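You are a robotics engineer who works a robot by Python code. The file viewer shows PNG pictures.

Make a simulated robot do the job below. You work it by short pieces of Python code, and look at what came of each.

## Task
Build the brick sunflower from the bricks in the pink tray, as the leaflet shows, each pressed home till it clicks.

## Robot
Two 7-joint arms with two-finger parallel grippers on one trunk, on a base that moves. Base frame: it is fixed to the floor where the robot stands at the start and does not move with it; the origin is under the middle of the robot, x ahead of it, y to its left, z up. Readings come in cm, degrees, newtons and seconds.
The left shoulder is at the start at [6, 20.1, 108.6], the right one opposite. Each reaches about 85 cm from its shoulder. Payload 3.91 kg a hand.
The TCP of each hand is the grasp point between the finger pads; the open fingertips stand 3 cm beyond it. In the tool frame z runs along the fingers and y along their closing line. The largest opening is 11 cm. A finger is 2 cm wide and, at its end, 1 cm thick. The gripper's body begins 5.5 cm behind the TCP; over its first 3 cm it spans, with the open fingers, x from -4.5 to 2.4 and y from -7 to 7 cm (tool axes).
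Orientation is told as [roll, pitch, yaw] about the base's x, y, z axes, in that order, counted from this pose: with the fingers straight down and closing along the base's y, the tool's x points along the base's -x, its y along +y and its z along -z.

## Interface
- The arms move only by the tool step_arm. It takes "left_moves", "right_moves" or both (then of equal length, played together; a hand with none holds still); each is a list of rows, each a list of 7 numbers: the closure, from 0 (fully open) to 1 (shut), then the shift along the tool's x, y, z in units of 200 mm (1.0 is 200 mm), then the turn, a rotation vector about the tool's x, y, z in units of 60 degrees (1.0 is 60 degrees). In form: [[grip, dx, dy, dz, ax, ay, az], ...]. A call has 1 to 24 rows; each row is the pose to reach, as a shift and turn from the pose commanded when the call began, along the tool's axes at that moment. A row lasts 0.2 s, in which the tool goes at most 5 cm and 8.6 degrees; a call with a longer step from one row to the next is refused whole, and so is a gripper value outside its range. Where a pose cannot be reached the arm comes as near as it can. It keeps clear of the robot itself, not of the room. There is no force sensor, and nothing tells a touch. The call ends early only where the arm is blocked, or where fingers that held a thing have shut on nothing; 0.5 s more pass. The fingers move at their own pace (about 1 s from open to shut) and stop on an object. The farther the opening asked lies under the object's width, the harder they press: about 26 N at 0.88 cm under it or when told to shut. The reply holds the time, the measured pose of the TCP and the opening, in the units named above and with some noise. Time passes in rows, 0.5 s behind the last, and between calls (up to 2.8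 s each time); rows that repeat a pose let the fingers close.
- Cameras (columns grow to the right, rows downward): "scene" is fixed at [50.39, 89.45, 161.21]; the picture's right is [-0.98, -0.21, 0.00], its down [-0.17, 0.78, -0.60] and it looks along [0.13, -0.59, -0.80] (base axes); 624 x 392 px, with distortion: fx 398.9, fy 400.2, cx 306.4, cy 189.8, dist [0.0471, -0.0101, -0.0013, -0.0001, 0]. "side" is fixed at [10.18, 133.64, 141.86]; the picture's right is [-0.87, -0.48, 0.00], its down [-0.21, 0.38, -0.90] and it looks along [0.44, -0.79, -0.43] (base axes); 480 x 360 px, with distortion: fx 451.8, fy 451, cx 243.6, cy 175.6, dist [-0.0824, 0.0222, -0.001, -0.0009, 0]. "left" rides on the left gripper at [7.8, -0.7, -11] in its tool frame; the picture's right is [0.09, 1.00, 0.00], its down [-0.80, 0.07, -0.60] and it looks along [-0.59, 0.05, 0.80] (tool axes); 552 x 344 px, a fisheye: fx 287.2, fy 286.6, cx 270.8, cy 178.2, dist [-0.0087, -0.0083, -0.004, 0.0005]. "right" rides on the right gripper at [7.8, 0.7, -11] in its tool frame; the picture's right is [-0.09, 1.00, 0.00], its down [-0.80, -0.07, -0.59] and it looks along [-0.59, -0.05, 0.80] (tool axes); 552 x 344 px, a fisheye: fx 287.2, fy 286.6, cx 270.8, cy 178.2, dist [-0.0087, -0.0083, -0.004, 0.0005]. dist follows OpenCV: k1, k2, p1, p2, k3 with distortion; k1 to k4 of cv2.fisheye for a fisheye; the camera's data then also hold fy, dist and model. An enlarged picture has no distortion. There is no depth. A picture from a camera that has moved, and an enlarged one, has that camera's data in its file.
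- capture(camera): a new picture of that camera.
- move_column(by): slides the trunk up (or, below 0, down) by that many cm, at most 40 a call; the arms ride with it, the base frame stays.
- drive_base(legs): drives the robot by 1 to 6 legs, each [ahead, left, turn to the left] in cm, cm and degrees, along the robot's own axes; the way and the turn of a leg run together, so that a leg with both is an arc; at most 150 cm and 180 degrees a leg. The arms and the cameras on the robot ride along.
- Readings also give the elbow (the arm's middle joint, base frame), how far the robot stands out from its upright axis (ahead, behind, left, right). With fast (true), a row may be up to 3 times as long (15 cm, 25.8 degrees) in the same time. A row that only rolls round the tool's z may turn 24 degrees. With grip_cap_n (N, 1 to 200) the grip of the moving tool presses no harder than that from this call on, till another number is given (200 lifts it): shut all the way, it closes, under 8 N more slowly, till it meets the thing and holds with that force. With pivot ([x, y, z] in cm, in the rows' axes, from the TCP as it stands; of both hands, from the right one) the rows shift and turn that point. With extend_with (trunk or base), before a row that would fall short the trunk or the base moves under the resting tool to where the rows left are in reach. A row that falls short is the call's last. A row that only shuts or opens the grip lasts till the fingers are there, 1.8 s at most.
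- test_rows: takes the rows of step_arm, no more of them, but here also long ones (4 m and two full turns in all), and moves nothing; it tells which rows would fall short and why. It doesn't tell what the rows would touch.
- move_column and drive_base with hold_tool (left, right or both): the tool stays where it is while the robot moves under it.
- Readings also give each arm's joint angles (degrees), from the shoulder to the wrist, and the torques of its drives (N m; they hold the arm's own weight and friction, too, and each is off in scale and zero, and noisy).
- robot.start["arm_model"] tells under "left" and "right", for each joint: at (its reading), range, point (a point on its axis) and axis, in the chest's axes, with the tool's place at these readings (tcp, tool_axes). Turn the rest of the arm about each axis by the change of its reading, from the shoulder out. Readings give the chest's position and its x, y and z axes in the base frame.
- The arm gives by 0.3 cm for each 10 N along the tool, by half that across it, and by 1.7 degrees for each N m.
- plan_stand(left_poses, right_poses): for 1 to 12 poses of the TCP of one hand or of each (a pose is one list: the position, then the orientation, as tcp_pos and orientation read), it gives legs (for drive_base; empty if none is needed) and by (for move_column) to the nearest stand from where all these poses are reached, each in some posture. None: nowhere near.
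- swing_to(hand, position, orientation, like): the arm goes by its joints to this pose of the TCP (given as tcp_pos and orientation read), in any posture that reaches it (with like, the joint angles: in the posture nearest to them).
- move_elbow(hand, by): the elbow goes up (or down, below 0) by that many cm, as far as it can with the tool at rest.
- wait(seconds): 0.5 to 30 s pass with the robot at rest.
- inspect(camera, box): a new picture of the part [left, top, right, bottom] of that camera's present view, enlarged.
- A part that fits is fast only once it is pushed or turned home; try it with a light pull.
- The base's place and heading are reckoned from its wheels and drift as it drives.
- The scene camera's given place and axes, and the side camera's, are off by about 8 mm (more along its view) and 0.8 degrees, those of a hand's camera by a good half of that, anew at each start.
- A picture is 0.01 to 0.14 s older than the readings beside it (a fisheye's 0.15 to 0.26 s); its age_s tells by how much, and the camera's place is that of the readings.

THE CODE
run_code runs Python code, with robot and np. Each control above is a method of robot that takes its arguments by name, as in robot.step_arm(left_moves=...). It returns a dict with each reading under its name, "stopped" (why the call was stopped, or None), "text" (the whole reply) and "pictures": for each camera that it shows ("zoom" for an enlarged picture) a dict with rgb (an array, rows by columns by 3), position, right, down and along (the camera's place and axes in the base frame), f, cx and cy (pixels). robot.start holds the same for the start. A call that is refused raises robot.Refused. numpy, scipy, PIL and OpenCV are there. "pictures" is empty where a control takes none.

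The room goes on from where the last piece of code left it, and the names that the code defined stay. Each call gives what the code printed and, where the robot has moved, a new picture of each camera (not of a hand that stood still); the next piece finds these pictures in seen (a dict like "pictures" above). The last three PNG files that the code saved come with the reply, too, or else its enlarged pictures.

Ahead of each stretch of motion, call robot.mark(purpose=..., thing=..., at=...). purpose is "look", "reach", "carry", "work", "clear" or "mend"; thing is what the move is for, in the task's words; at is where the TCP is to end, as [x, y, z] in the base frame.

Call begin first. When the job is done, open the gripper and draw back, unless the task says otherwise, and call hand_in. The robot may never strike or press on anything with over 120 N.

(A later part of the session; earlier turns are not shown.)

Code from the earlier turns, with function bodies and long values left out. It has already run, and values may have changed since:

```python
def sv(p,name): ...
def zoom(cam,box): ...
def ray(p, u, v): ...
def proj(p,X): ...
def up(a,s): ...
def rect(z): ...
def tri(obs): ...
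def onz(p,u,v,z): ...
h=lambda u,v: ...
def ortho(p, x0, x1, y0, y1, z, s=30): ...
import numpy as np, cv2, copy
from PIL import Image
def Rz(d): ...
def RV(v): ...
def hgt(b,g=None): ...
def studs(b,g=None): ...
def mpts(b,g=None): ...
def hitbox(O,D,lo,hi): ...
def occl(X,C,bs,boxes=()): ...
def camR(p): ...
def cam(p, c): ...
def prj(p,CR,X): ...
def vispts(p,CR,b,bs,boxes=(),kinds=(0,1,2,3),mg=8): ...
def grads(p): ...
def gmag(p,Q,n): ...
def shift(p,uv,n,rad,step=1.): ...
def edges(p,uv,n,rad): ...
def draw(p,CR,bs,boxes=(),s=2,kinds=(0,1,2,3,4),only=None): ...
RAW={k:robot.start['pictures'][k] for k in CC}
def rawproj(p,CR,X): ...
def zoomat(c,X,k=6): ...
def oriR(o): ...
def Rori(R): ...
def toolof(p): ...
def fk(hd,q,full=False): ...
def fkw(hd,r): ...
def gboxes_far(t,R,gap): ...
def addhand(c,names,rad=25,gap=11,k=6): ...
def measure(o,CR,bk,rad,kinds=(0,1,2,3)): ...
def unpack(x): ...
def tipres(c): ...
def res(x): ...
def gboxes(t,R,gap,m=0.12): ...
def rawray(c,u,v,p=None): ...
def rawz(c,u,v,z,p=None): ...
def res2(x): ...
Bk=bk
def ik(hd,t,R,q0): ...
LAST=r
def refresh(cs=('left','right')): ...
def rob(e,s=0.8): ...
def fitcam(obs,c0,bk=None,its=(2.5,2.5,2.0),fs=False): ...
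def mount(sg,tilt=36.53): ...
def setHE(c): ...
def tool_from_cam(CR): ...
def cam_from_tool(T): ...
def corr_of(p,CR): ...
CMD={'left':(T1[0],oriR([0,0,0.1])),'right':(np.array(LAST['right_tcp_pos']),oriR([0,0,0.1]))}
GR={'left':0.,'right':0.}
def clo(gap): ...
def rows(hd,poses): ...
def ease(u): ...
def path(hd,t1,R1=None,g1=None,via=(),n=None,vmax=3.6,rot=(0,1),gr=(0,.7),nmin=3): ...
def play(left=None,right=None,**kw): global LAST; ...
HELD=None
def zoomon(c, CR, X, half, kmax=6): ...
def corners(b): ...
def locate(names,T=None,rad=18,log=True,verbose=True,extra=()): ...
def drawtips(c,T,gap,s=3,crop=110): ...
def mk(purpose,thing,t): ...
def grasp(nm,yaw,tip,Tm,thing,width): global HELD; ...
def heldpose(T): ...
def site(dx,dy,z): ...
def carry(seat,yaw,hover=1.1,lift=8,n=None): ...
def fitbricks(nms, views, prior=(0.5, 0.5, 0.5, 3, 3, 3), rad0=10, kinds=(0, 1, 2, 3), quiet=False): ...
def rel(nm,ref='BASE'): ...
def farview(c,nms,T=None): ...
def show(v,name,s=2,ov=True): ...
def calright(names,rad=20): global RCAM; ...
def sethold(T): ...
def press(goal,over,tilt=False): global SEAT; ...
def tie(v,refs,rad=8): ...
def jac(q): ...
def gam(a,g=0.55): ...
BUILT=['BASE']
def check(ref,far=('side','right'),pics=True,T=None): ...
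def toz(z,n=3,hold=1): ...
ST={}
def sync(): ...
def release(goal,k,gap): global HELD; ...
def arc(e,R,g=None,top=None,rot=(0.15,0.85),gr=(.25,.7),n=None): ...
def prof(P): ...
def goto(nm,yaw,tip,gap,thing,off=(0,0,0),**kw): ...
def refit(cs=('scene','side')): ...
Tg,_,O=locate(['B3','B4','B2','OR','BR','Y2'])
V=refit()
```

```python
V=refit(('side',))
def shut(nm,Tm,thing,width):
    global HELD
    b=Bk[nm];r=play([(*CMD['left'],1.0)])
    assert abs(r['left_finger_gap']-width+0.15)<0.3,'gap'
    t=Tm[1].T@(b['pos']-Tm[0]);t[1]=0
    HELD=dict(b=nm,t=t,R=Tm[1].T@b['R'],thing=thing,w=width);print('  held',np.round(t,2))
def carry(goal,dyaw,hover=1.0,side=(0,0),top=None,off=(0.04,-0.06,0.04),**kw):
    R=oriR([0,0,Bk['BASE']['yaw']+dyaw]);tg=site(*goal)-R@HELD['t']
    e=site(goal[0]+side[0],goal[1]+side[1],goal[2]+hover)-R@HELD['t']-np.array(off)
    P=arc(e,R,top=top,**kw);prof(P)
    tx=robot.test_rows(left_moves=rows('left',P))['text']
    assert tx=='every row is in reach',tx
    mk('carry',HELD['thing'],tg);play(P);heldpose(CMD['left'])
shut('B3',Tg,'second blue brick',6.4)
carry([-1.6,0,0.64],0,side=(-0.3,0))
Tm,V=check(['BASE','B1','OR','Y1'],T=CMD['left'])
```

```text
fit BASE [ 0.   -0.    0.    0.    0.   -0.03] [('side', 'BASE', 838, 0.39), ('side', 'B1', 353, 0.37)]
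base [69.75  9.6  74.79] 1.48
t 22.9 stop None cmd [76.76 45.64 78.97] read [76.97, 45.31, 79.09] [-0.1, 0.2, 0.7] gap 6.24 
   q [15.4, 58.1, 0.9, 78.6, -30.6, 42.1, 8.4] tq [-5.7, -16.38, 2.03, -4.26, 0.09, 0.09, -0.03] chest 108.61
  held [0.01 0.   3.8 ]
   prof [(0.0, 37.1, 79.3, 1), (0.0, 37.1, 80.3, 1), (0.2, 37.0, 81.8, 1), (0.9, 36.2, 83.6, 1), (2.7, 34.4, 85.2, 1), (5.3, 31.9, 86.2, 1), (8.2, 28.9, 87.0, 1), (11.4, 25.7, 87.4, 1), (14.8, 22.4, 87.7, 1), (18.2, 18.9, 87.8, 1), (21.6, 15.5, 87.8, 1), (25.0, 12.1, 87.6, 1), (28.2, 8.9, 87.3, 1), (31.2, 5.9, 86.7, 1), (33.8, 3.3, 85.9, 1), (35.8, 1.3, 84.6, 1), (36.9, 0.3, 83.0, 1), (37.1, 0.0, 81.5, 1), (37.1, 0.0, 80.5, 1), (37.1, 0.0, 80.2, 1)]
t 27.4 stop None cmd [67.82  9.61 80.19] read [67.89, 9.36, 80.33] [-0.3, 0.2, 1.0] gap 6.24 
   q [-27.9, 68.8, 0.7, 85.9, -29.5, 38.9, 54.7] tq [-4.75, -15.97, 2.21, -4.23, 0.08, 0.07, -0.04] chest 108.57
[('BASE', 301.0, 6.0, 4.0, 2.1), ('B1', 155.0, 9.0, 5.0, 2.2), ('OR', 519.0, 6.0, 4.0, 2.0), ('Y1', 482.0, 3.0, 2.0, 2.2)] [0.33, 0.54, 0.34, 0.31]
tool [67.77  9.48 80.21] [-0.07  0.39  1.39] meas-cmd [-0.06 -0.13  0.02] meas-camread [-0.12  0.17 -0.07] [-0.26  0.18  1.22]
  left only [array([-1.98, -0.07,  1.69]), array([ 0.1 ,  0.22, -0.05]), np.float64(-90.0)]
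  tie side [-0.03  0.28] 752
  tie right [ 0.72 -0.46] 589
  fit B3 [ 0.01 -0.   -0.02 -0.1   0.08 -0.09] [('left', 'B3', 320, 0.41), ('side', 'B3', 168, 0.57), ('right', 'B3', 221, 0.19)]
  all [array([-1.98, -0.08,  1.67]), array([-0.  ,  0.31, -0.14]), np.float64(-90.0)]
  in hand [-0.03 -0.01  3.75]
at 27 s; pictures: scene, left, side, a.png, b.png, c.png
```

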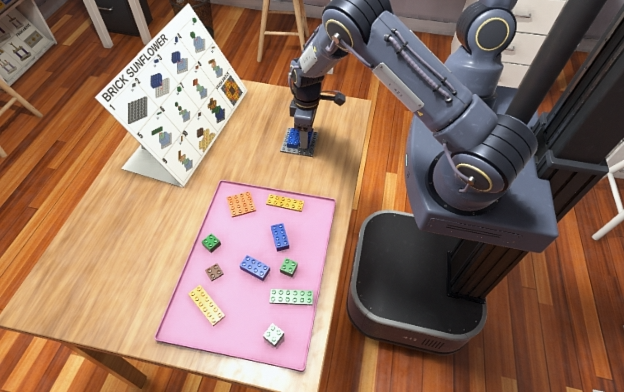

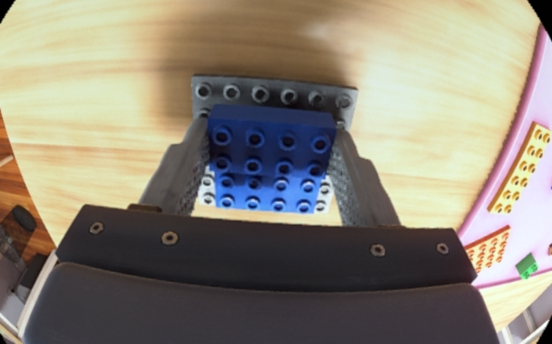

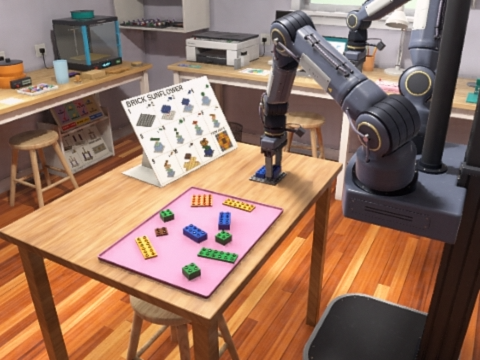

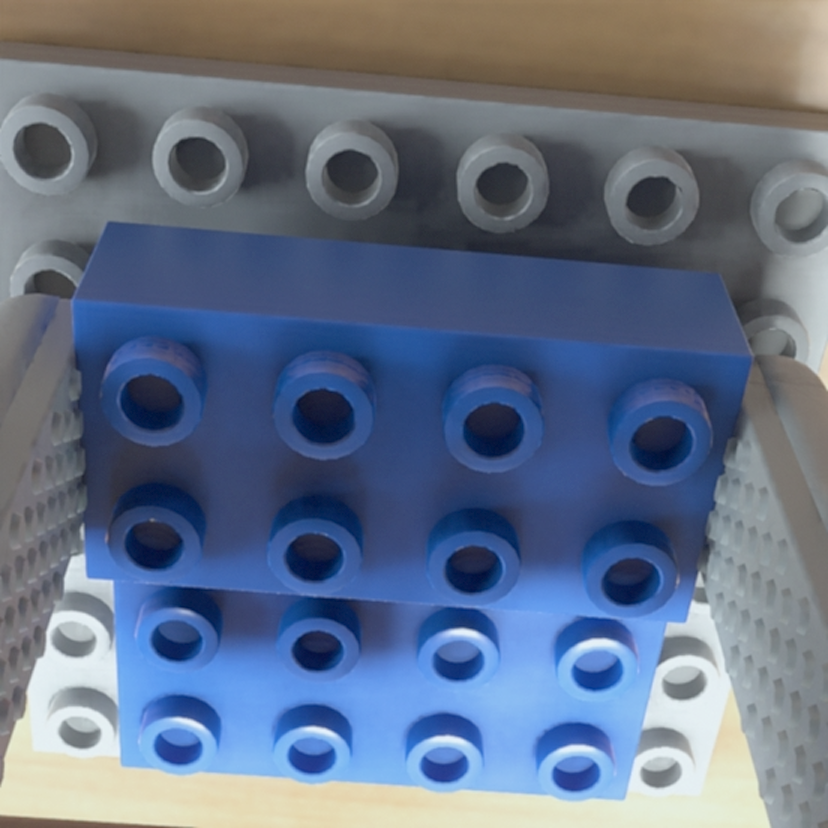

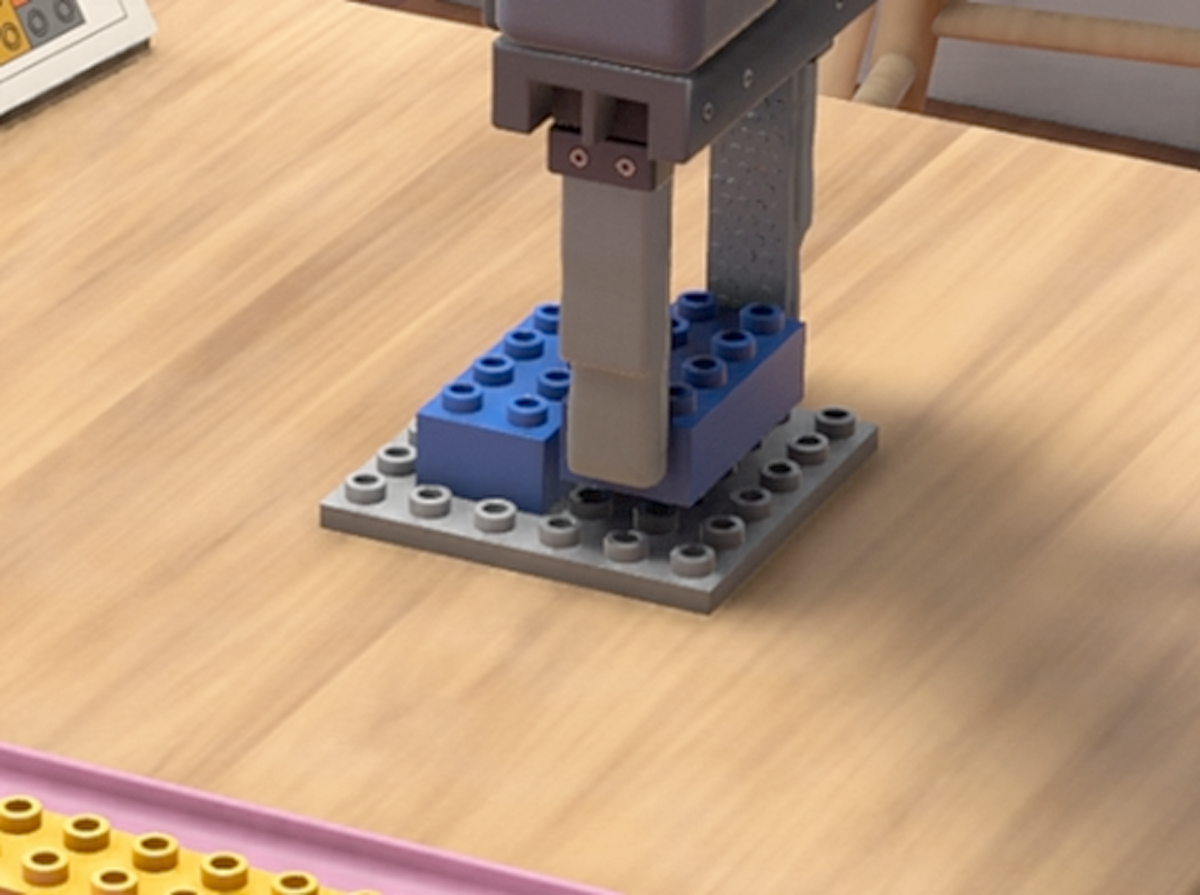

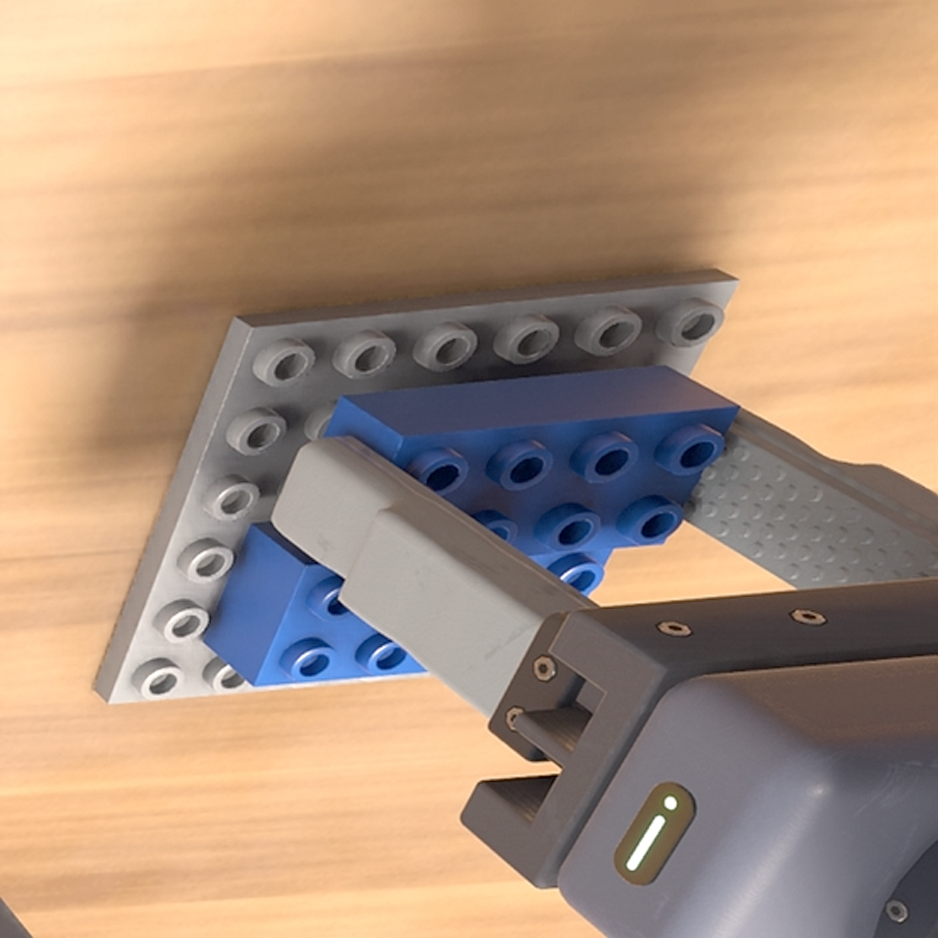

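```python
def press(goal,over,tilt=False):
    global SEAT,GOAL,KK
    t,rv,k=rel(HELD['b']);B=Bk['BASE'];d=B['R']@(np.array(goal)-t);GOAL=goal;KK=k
    assert np.linalg.norm(d[:2])<0.7 and np.abs(rv).max()<2.5,(d,rv)
    t0,Rc=CMD['left'];dR=RV(-(B['R']@rv)) if tilt else Rz(-rv[2]);R=dR@Rc
    d=d+Rc@HELD['t']-R@HELD['t']
    SEAT=t0+d;g=GR['left'];h0=-d[2]
    mk('work',HELD['thing'],SEAT)
    zs_=[h0-0.5*(h0-0.6),0.6,0.38,0.15]+list(np.linspace(-0.15,-over,max(2,int(np.ceil(over/0.3)))))+[-over]
    play([(SEAT+[0,0,z],R,g) for z in zs_])
press([-1.6,0,0.64],1.25)
Tm,V=check(['BASE','B1','OR','Y1'])
```

```text
t 29.4 stop None cmd [68.2   9.69 77.91] read [68.31, 9.43, 79.21] [0.0, 0.2, 1.8] gap 6.28 
   q [-27.6, 70.8, 0.2, 84.0, -29.4, 38.6, 54.6] tq [-2.72, -5.03, 0.4, -1.27, 0.06, -1.35, 0.05] chest 108.67
[('BASE', 286.0, -4.0, 2.0, 2.1), ('B1', 165.0, -5.0, 2.0, 2.1), ('OR', 540.0, -8.0, 0.0, 2.3), ('Y1', 440.0, -11.0, 1.0, 2.4)] [0.46, 0.56, 0.5, 0.37]
tool [68.16  9.56 79.14] [0.12 0.24 1.72] meas-cmd [-0.04 -0.13  1.23] meas-camread [-0.17  0.27  0.09] [-0.02  0.12  1.63]
  left only [array([-1.58,  0.01,  0.63]), array([ 0.18, -0.  ,  0.27]), np.float64(-90.0)]
  tie side [-1.13 -0.28] 602
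  tie right [-2.19  3.11] 528
  fit B3 [ 0.   -0.01 -0.01 -0.18  0.11 -0.09] [('left', 'B3', 327, 0.34), ('side', 'B3', 169, 0.56), ('right', 'B3', 227, 0.32)]
  all [array([-1.58,  0.  ,  0.62]), array([0.  , 0.11, 0.18]), np.float64(-90.0)]
  in hand [-0.03 -0.01  3.73]
at 29 s; pictures: scene, left, side, a.png, b.png, c.png
```

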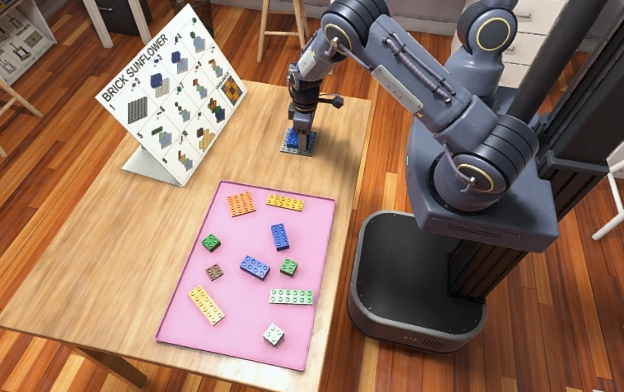

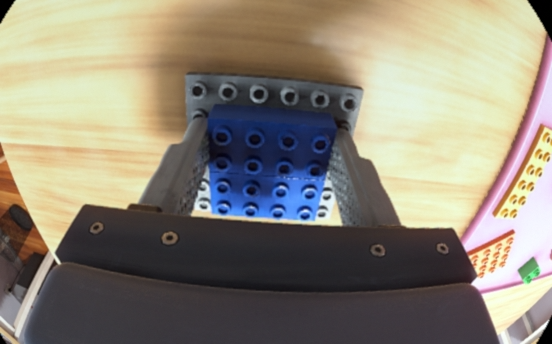

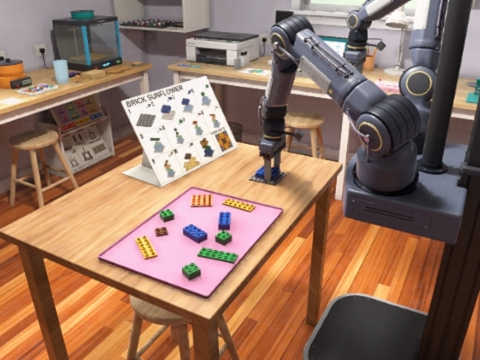

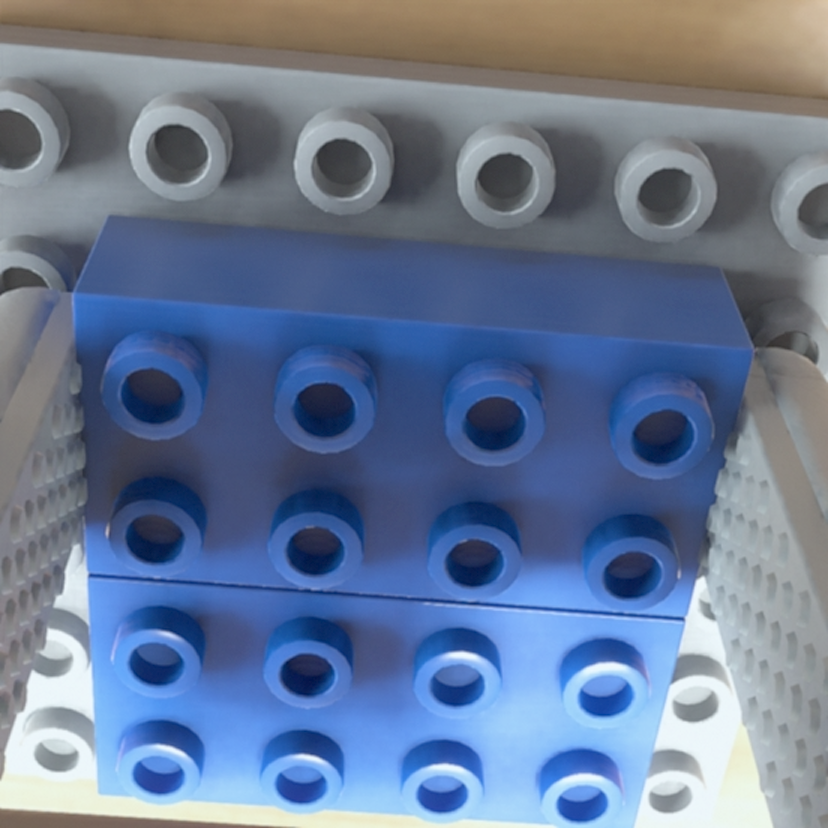

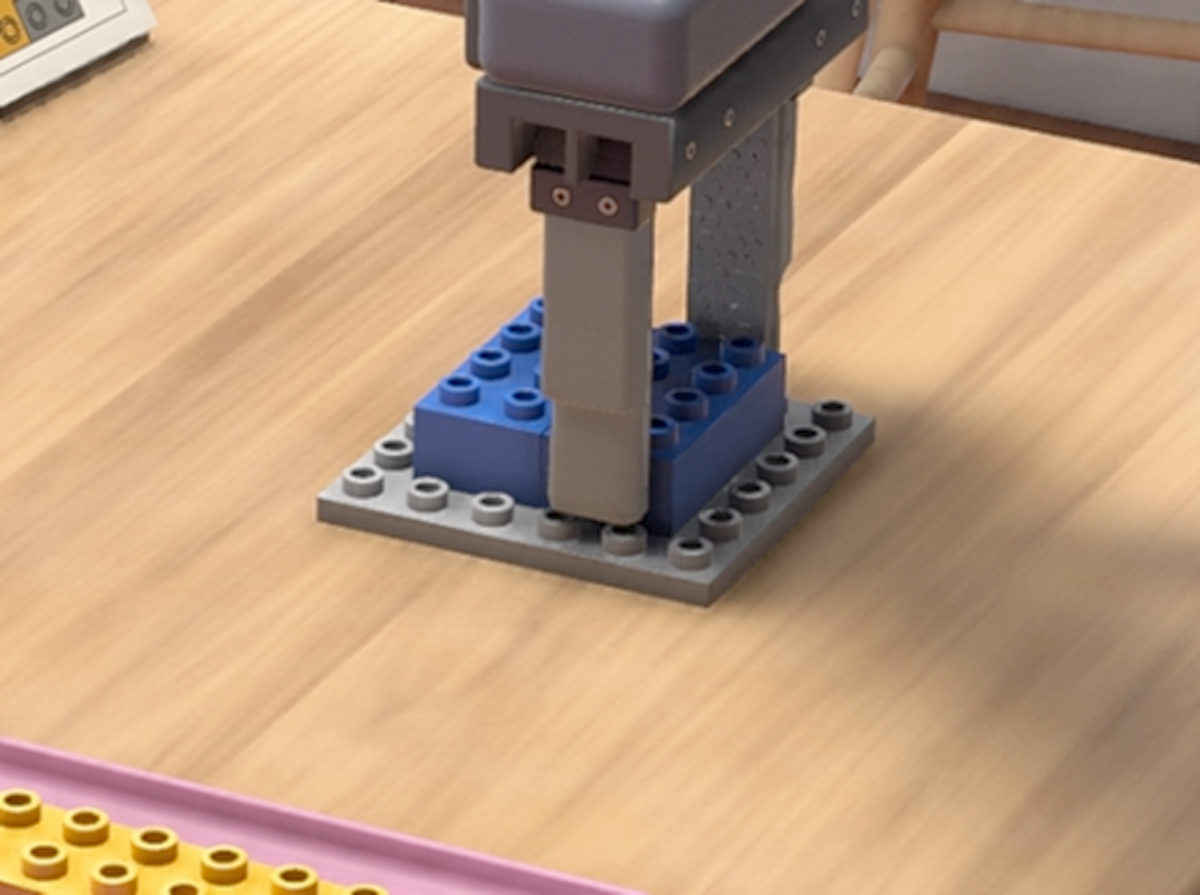

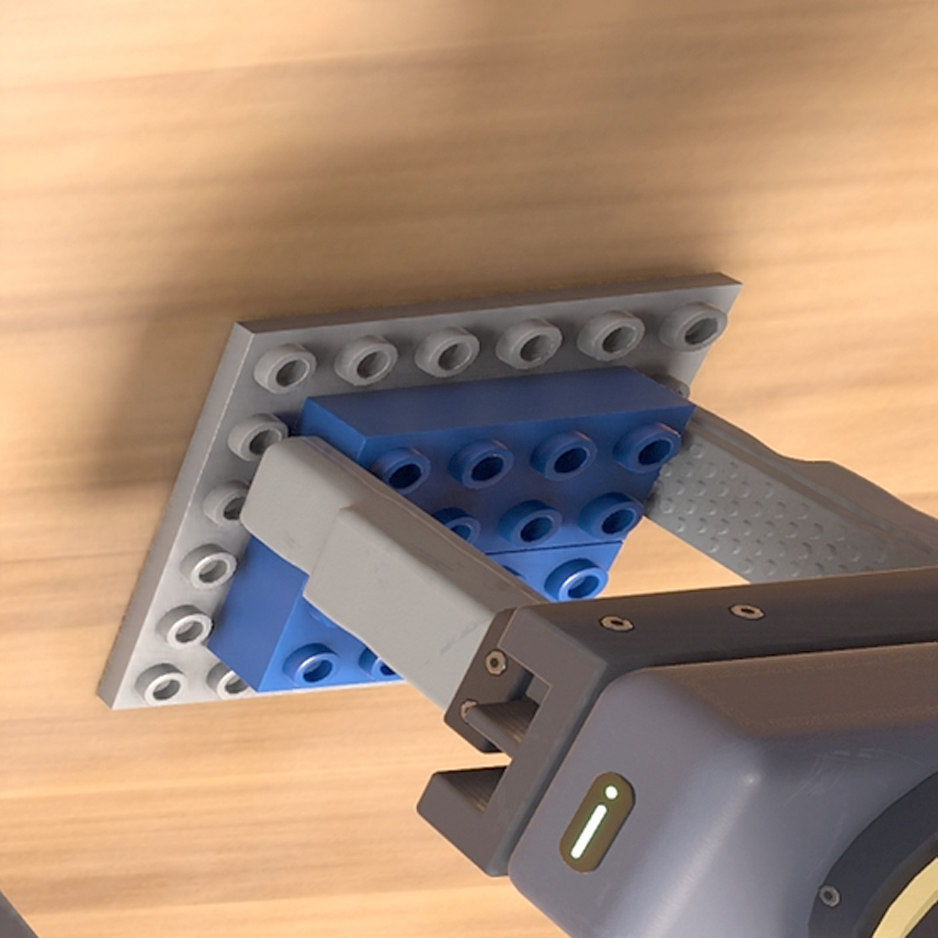

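```python
def baseshift():
    v=farview('side',BUILT+[HELD['b']]);w=tie(v,['BASE'],10);return np.array([w[0]['cx']-v[0]['cx'],w[0]['cy']-v[0]['cy']]),v
def pull(z=0.28):
    s0,v0=baseshift();mk('work',HELD['thing'],SEAT+[0,0,z]);play(toz(z,3,0));s1,v1=baseshift()
    rise=-(s1-s0)[1]/16.0;print('plate rose',round(rise,2))
    Image.fromarray(up(np.hstack([v0[0]['rgb'],v1[0]['rgb']]),1.5)).save('pull.png')
    assert rise>0.1,'not holding'
pull()
release(GOAL,KK,7.8)
goto('B4',Bk['B4']['yaw'],0.75,5.0,'third blue brick')
Tg,_,O=locate(['B4','B2','G1','GP','OR','Y2','G3'])
V=refit(('side',))
```

```text
tie side [-1.1  -0.34] 453
t 30.4 stop None cmd [68.2   9.69 79.44] read [68.37, 9.35, 79.48] [-0.1, 0.3, 1.7] gap 6.26 
   q [-27.6, 70.0, 0.3, 84.8, -29.1, 38.6, 54.5] tq [-5.3, -16.58, 2.16, -3.94, 0.1, -0.07, 0.02] chest 108.5
  tie side [ 0.16 -5.91] 498
plate rose 0.35
t 31.5 stop None cmd [68.2   9.69 79.1 ] read [68.24, 9.29, 79.25] [-0.1, 0.3, 1.6] gap 7.74 
   q [-27.6, 70.4, 0.2, 84.6, -29.2, 38.5, 54.5] tq [-4.97, -16.7, 2.1, -4.07, 0.1, -0.04, 0.0] chest 108.52
   prof [(0.0, 42.3, 79.4, 2), (0.0, 42.3, 80.4, 2), (0.3, 42.0, 81.9, 2), (1.4, 40.9, 83.5, 1), (3.5, 38.8, 84.7, 1), (6.1, 36.2, 85.5, 0), (9.1, 33.2, 86.1, -1), (12.4, 29.9, 86.5, -3), (15.9, 26.5, 86.7, -4), (19.4, 22.9, 86.8, -6), (23.0, 19.3, 86.8, -8), (26.5, 15.8, 86.7, -10), (30.0, 12.3, 86.4, -11), (33.3, 9.1, 86.0, -13), (36.3, 6.0, 85.5, -14), (38.9, 3.4, 84.6, -15), (41.0, 1.4, 83.4, -16), (42.0, 0.3, 81.7, -16), (42.3, 0.0, 80.2, -16), (42.3, 0.0, 79.3, -16), (42.3, 0.0, 79.0, -16)]
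t 36.0 stop None cmd [70.32 51.96 78.97] read [70.43, 51.58, 79.15] [0.0, 0.0, -16.0] gap 4.9 
   q [26.5, 50.7, 3.4, 89.8, -36.4, 36.5, -11.4] tq [-5.05, -16.14, 2.11, -3.53, 0.02, -0.13, 0.03] chest 108.48
[('B4', 362.0, 0.0, -1.0, 2.4), ('B2', 367.0, 6.0, 0.0, 2.4), ('G1', 167.0, 2.0, 6.0, 1.6), ('GP', 238.0, -4.0, 5.0, 2.2), ('OR', 'hid'), ('Y2', 246.0, -4.0, -1.0, 2.6), ('G3', 208.0, -10.0, 6.0, 2.5)] [0.34, 0.22, 0.61, 0.49, 0.38, 0.33]
tool [70.26 51.99 79.11] [-2.000e-01  1.000e-02 -1.592e+01] meas-cmd [-0.06  0.03  0.14] meas-camread [-0.33  0.28  0.14] [ -0.12  -0.08 -15.95]
  fit BASE [-0.01 -0.01  0.    0.    0.    0.29] [('side', 'BASE', 514, 0.36), ('side', 'B1', 337, 0.46), ('side', 'B3', 355, 0.38)]
base [69.74  9.58 74.79] 1.77
at 36 s; pictures: scene, left, side, pull.png
```

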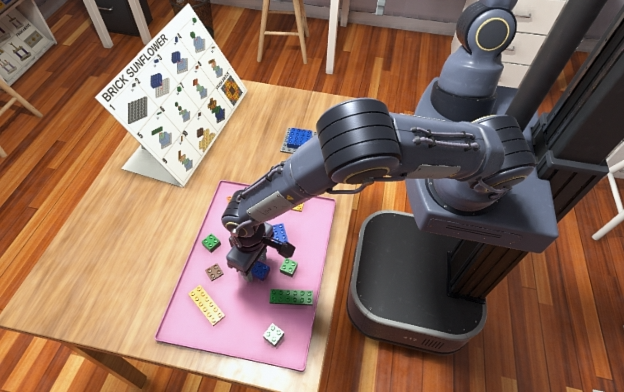

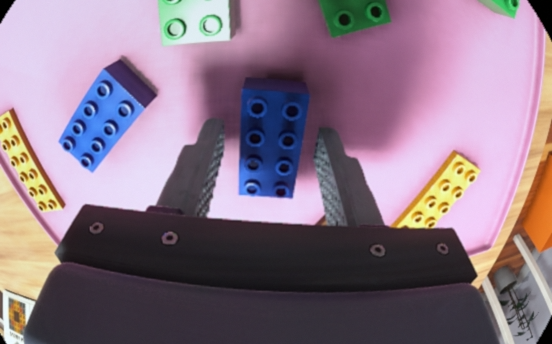

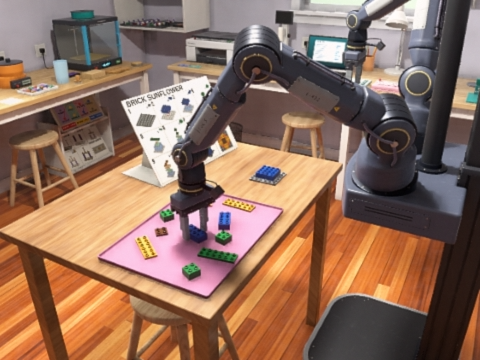

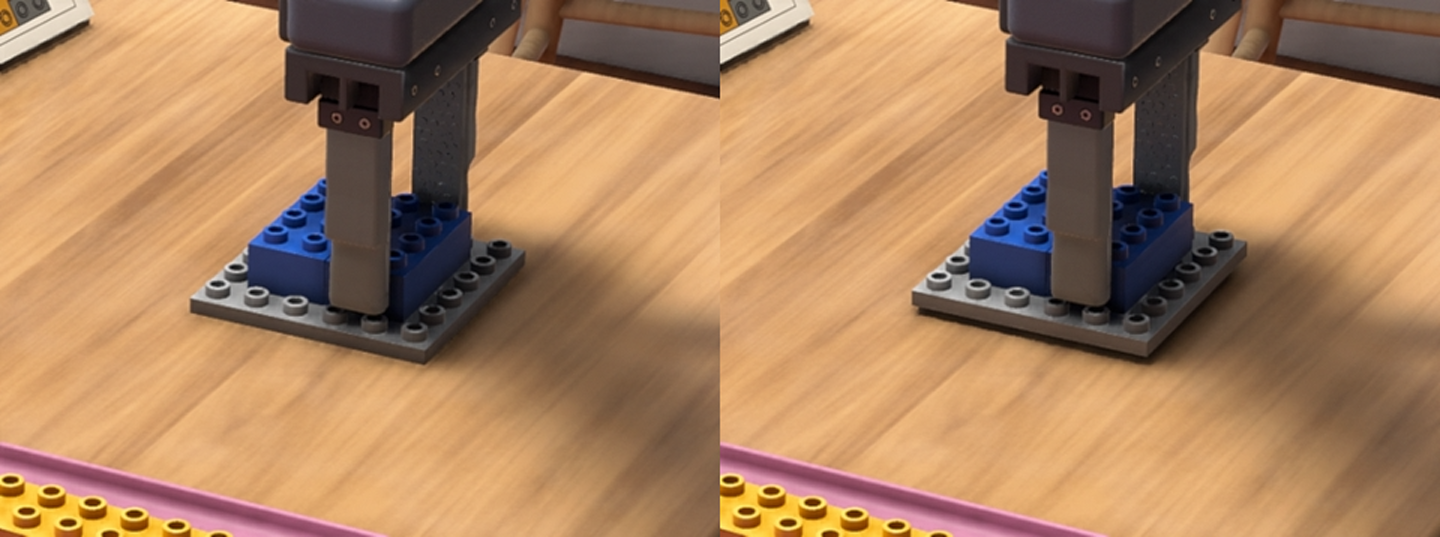

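```python
np.set_printoptions(suppress=True)
def prof(P): pass
shut('B4',Tg,'third blue brick',3.2)
carry([0,1.6,2.56],0,off=(0,-0.09,0.03))
Tm,V=check(['BASE','B3','B1','OR','Y1'],T=CMD['left'])
```

```text
t 37.6 stop None cmd [70.32 51.96 78.97] read [70.41, 51.55, 79.17] [-0.1, 0.1, -16.0] gap 3.07 
   q [26.4, 50.7, 3.4, 89.8, -36.4, 36.6, -11.4] tq [-4.84, -16.0, 2.4, -3.46, 0.07, -0.05, 0.0] chest 108.48
  held [-0.07  0.    3.89]
t 42.5 stop None cmd [69.63 11.27 82.21] read [69.8, 10.9, 82.38] [-0.1, 0.2, 1.6] gap 3.07 
   q [-24.5, 66.1, 2.9, 84.7, -30.9, 42.7, 52.9] tq [-5.76, -15.95, 2.05, -4.12, 0.03, -0.13, 0.02] chest 108.57
[('BASE', 494.0, 5.0, -2.0, 2.3), ('B3', 186.0, 8.0, -3.0, 2.3), ('B1', 'hid'), ('OR', 537.0, 4.0, 1.0, 2.1), ('Y1', 489.0, 2.0, -1.0, 2.0)] [0.41, 0.44, 0.34, 0.32]
tool [69.7  11.17 82.27] [-0.05  0.42  1.83] meas-cmd [ 0.07 -0.1   0.06] meas-camread [-0.22  0.18  0.05] [-0.07  0.27  1.68]
  left only [array([0.  , 1.58, 3.75]), array([0.15, 0.61, 0.16]), np.float64(0.0)]
  tie side [ 0.09 -0.07] 832
  tie right [ 0.75 -0.1 ] 988
  fit B4 [ 0.03 -0.   -0.04 -0.09 -0.29 -0.01] [('left', 'B4', 322, 0.35), ('side', 'B4', 175, 0.54), ('right', 'B4', 165, 0.16)]
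  all [array([0.04, 1.58, 3.71]), array([0.05, 0.33, 0.15]), np.float64(0.0)]
  in hand [-0.06 -0.01  3.77]
at 42 s; pictures: scene, left, side, a.png, b.png, c.png
```

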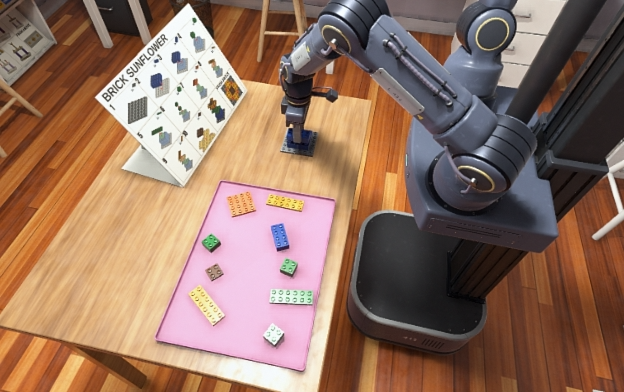

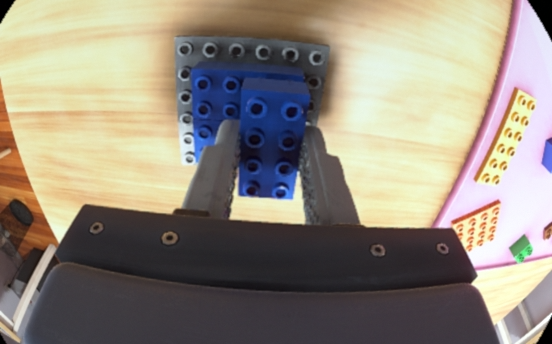

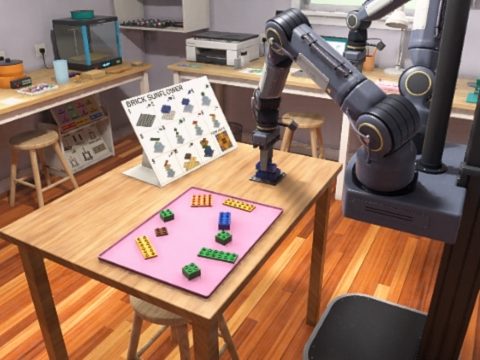

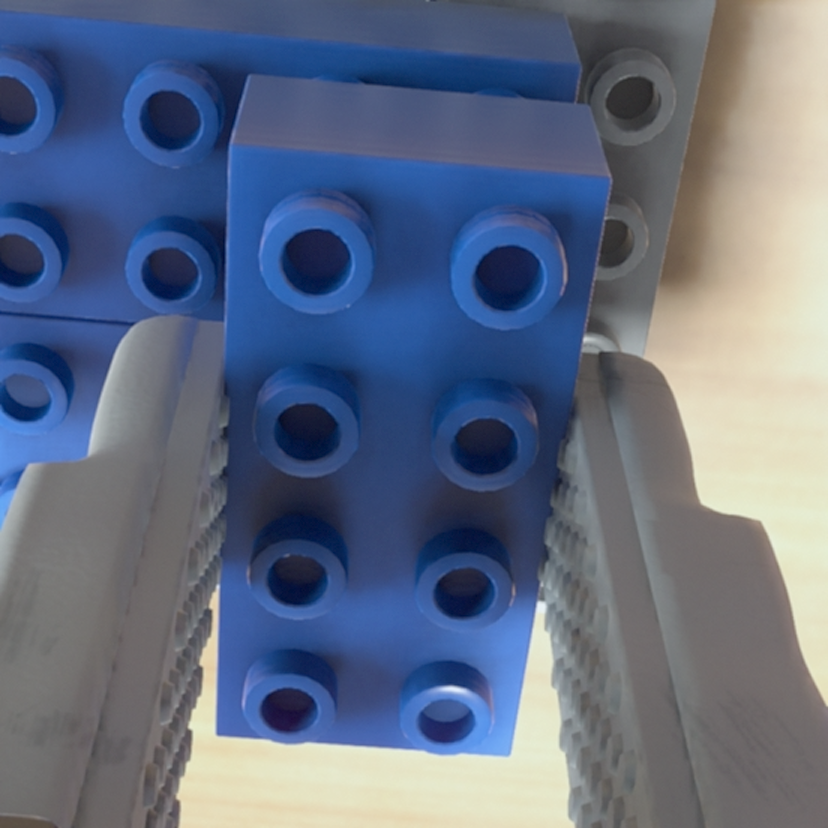

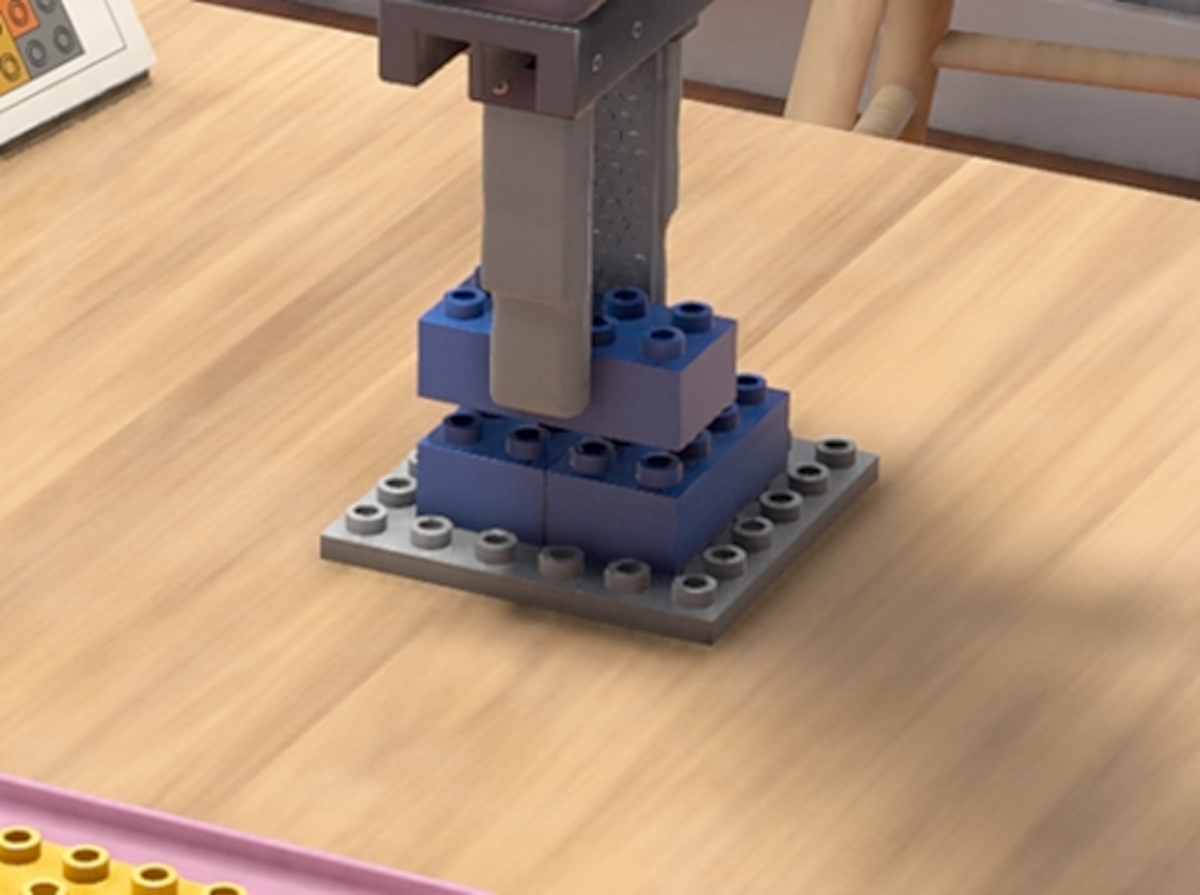

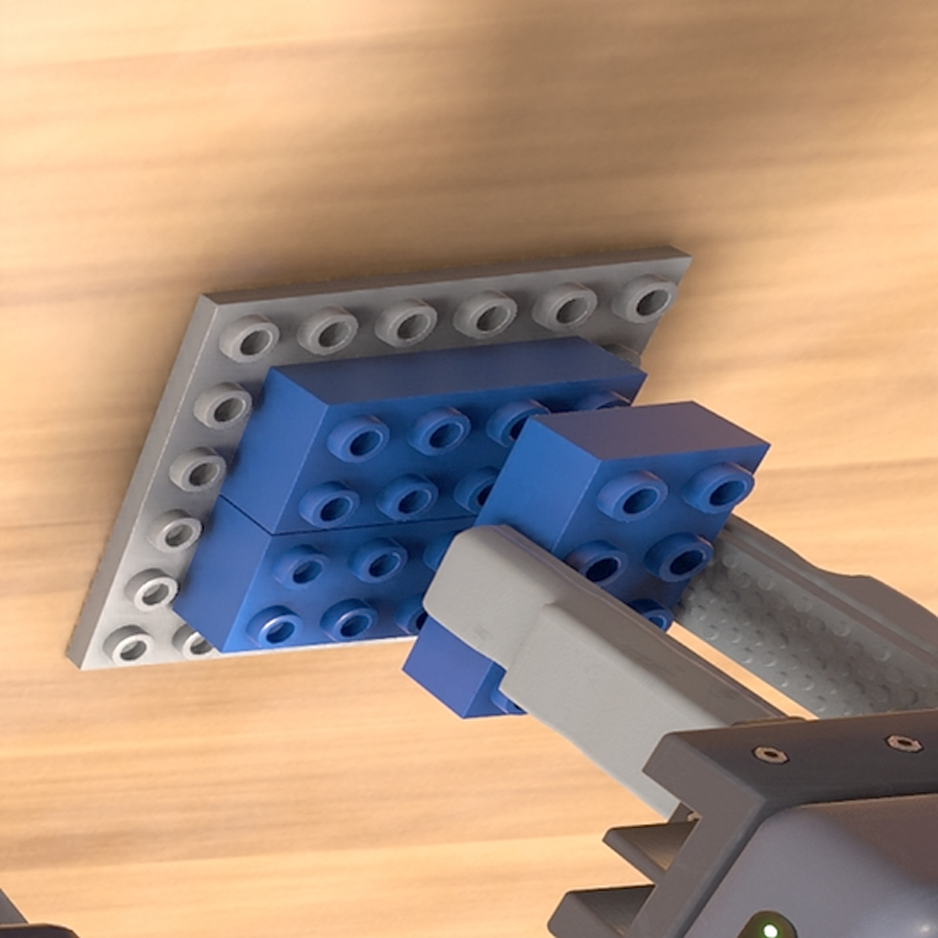

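```python
def seated(tol=0.07):
    t,rv,k=rel(HELD['b']);assert np.abs(t-GOAL).max()<tol and np.abs(rv).max()<1.2,('not seated',t,rv)
press([0,1.6,2.56],1.25)
Tm,V=check(['BASE','B3','OR','Y1'],pics=False);seated()
pull()
release(GOAL,KK,4.8)
goto('B2',Bk['B2']['yaw']+90,0.75,7.8,'fourth blue brick',off=(0,0,0.05))
Tg,_,O=locate(['B2','G1','GP','OR','Y1','Y2','BR'])
V=refit(('side',))
```

```text
t 44.8 stop None cmd [69.59 11.29 79.81] read [69.72, 10.99, 81.11] [0.0, 0.1, 1.6] gap 3.07 
   q [-24.4, 67.9, 2.3, 83.9, -31.1, 41.5, 53.0] tq [-2.31, -6.11, 0.46, -1.59, 0.04, -1.4, -0.02] chest 108.57
[('BASE', 498.0, -4.0, 1.0, 1.8), ('B3', 167.0, -5.0, 3.0, 2.1), ('OR', 543.0, -1.0, 5.0, 2.1), ('Y1', 485.0, 0.0, 3.0, 2.0)] [0.4, 0.7, 0.32, 0.28]
tool [69.67 11.2  81.03] [-0.02  0.2   1.83] meas-cmd [ 0.08 -0.1   1.22] meas-camread [-0.09  0.25 -0.1 ] [-0.11  0.1   1.68]
  left only [array([-0.02,  1.61,  2.6 ]), array([0.12, 0.33, 0.12]), np.float64(0.0)]
  tie side [0.04 0.11] 638
  tie right [-2.03  1.96] 862
  fit B4 [ 0.03 -0.   -0.04 -0.07 -0.26  0.03] [('left', 'B4', 327, 0.35), ('side', 'B4', 177, 0.38), ('right', 'B4', 166, 0.38)]
  all [array([0.01, 1.6 , 2.56]), array([0.04, 0.07, 0.16]), np.float64(0.0)]
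  in hand [-0.05 -0.01  3.67]
  tie side [0.04 0.1 ] 517
t 45.8 stop None cmd [69.59 11.29 81.34] read [69.67, 10.91, 81.41] [-0.1, 0.2, 1.6] gap 3.07 
   q [-24.5, 67.1, 2.3, 84.6, -30.9, 41.6, 52.9] tq [-5.47, -16.39, 2.32, -4.23, 0.1, -0.03, 0.01] chest 108.47
  tie side [ 2.31 -4.92] 517
plate rose 0.31
t 46.8 stop None cmd [69.59 11.29 81.  ] read [69.77, 10.95, 81.19] [0.0, 0.3, 1.6] gap 4.74 
   q [-24.4, 67.6, 2.2, 84.3, -30.9, 41.6, 52.8] tq [-5.2, -16.57, 2.29, -4.16, 0.09, -0.03, -0.01] chest 108.49
t 50.9 stop None cmd [66.79 42.72 78.92] read [67.04, 42.37, 79.08] [0.0, -0.1, 28.1] gap 7.84 
   q [7.5, 49.9, -9.5, 103.7, -30.0, 24.9, 41.9] tq [-4.5, -14.63, 1.32, -2.52, -0.02, -0.14, -0.05] chest 108.62
[('B2', 360.0, 5.0, 0.0, 2.5), ('G1', 148.0, 5.0, -1.0, 2.7), ('GP', 455.0, 2.0, -1.0, 2.5), ('OR', 176.0, 8.0, 0.0, 2.7), ('Y1', 510.0, 3.0, 1.0, 2.3), ('Y2', 'hid'), ('BR', 'hid')] [0.31, 0.47, 0.19, 0.27, 0.16]
tool [66.81 42.64 78.98] [-0.06  0.06 28.19] meas-cmd [ 0.02 -0.08  0.06] meas-camread [-0.25  0.2  -0.14] [ 0.02  0.07 28.15]
  fit BASE [-0.02  0.03  0.   -0.    0.   -0.  ] [('side', 'BASE', 305, 0.38), ('side', 'B3', 90, 0.49), ('side', 'B4', 181, 0.4)]
base [69.73  9.61 74.79] 1.77
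at 51 s; pictures: scene, left, side, pull.png
```

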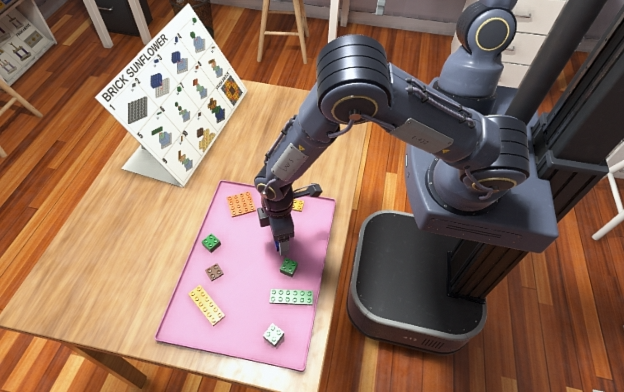

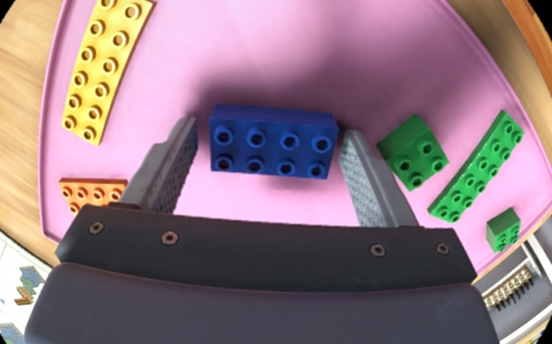

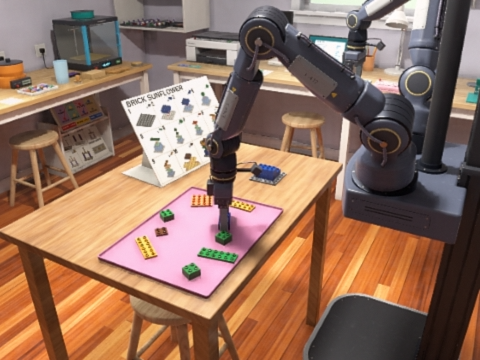

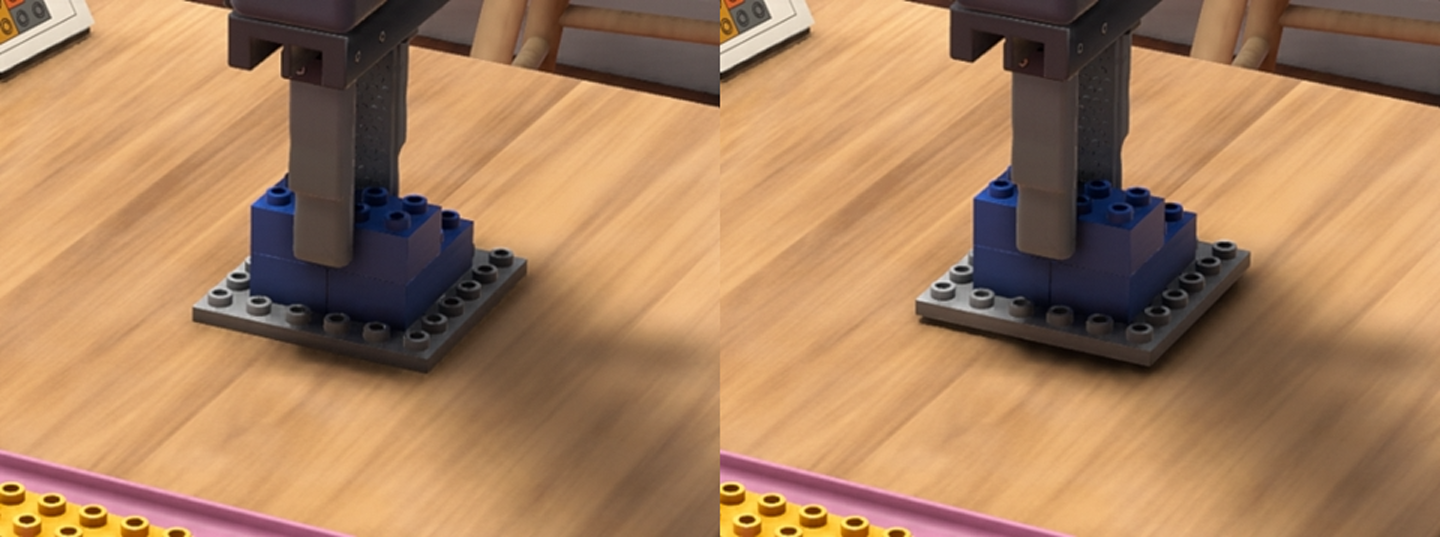

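```python
shut('B2',Tg,'fourth blue brick',6.4)
carry([0,-1.6,2.56],90,side=(0,-0.35),off=(0,-0.05,0.05))
Tm,V=check(['BASE','B4','B3','B1'],T=CMD['left'])
```

```text
t 52.1 stop None cmd [66.79 42.72 78.92] read [67.06, 42.36, 79.13] [0.0, 0.0, 28.1] gap 6.25 
   q [7.5, 49.9, -9.4, 103.6, -29.9, 25.2, 41.8] tq [-3.87, -13.81, 1.42, -2.35, 0.06, -0.1, -0.07] chest 108.62
  held [-0.03  0.    3.76]
t 56.2 stop None cmd [69.79  7.69 82.06] read [69.95, 7.27, 82.2] [0.0, 0.2, 91.6] gap 6.25 
   q [-39.9, 70.9, -15.7, 79.3, -2.5, 41.5, 126.9] tq [-4.68, -17.26, 0.36, -4.87, 0.1, -0.12, -0.03] chest 108.59
[('BASE', 354.0, -4.0, 0.0, 1.4), ('B4', 152.0, -2.0, 2.0, 1.6), ('B3', 'hid'), ('B1', 'hid')] [0.53, 0.58]
tool [69.79  7.61 82.04] [ 0.75 -0.71 91.94] meas-cmd [ 0.01 -0.08 -0.02] meas-camread [-0.16  0.36 -0.07] [ 0.07  0.24 91.59]
  left only [array([-0.04, -1.85,  3.44]), array([1.01, 0.89, 0.25]), np.float64(0.0)]
  tie side [ 0.07 -0.22] 980
  tie right [ 1.36 -0.02] 727
  fit B2 [ 0.03 -0.06  0.06 -0.42 -0.65 -0.32] [('left', 'B2', 297, 0.48), ('side', 'B2', 277, 0.42), ('right', 'B2', 153, 0.58)]
  all [array([-0.01, -1.91,  3.5 ]), array([ 0.57,  0.26, -0.07]), np.float64(-0.0)]
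  in hand [-0.04 -0.03  3.74]
at 56 s; pictures: scene, left, side, a.png, b.png, c.png
```

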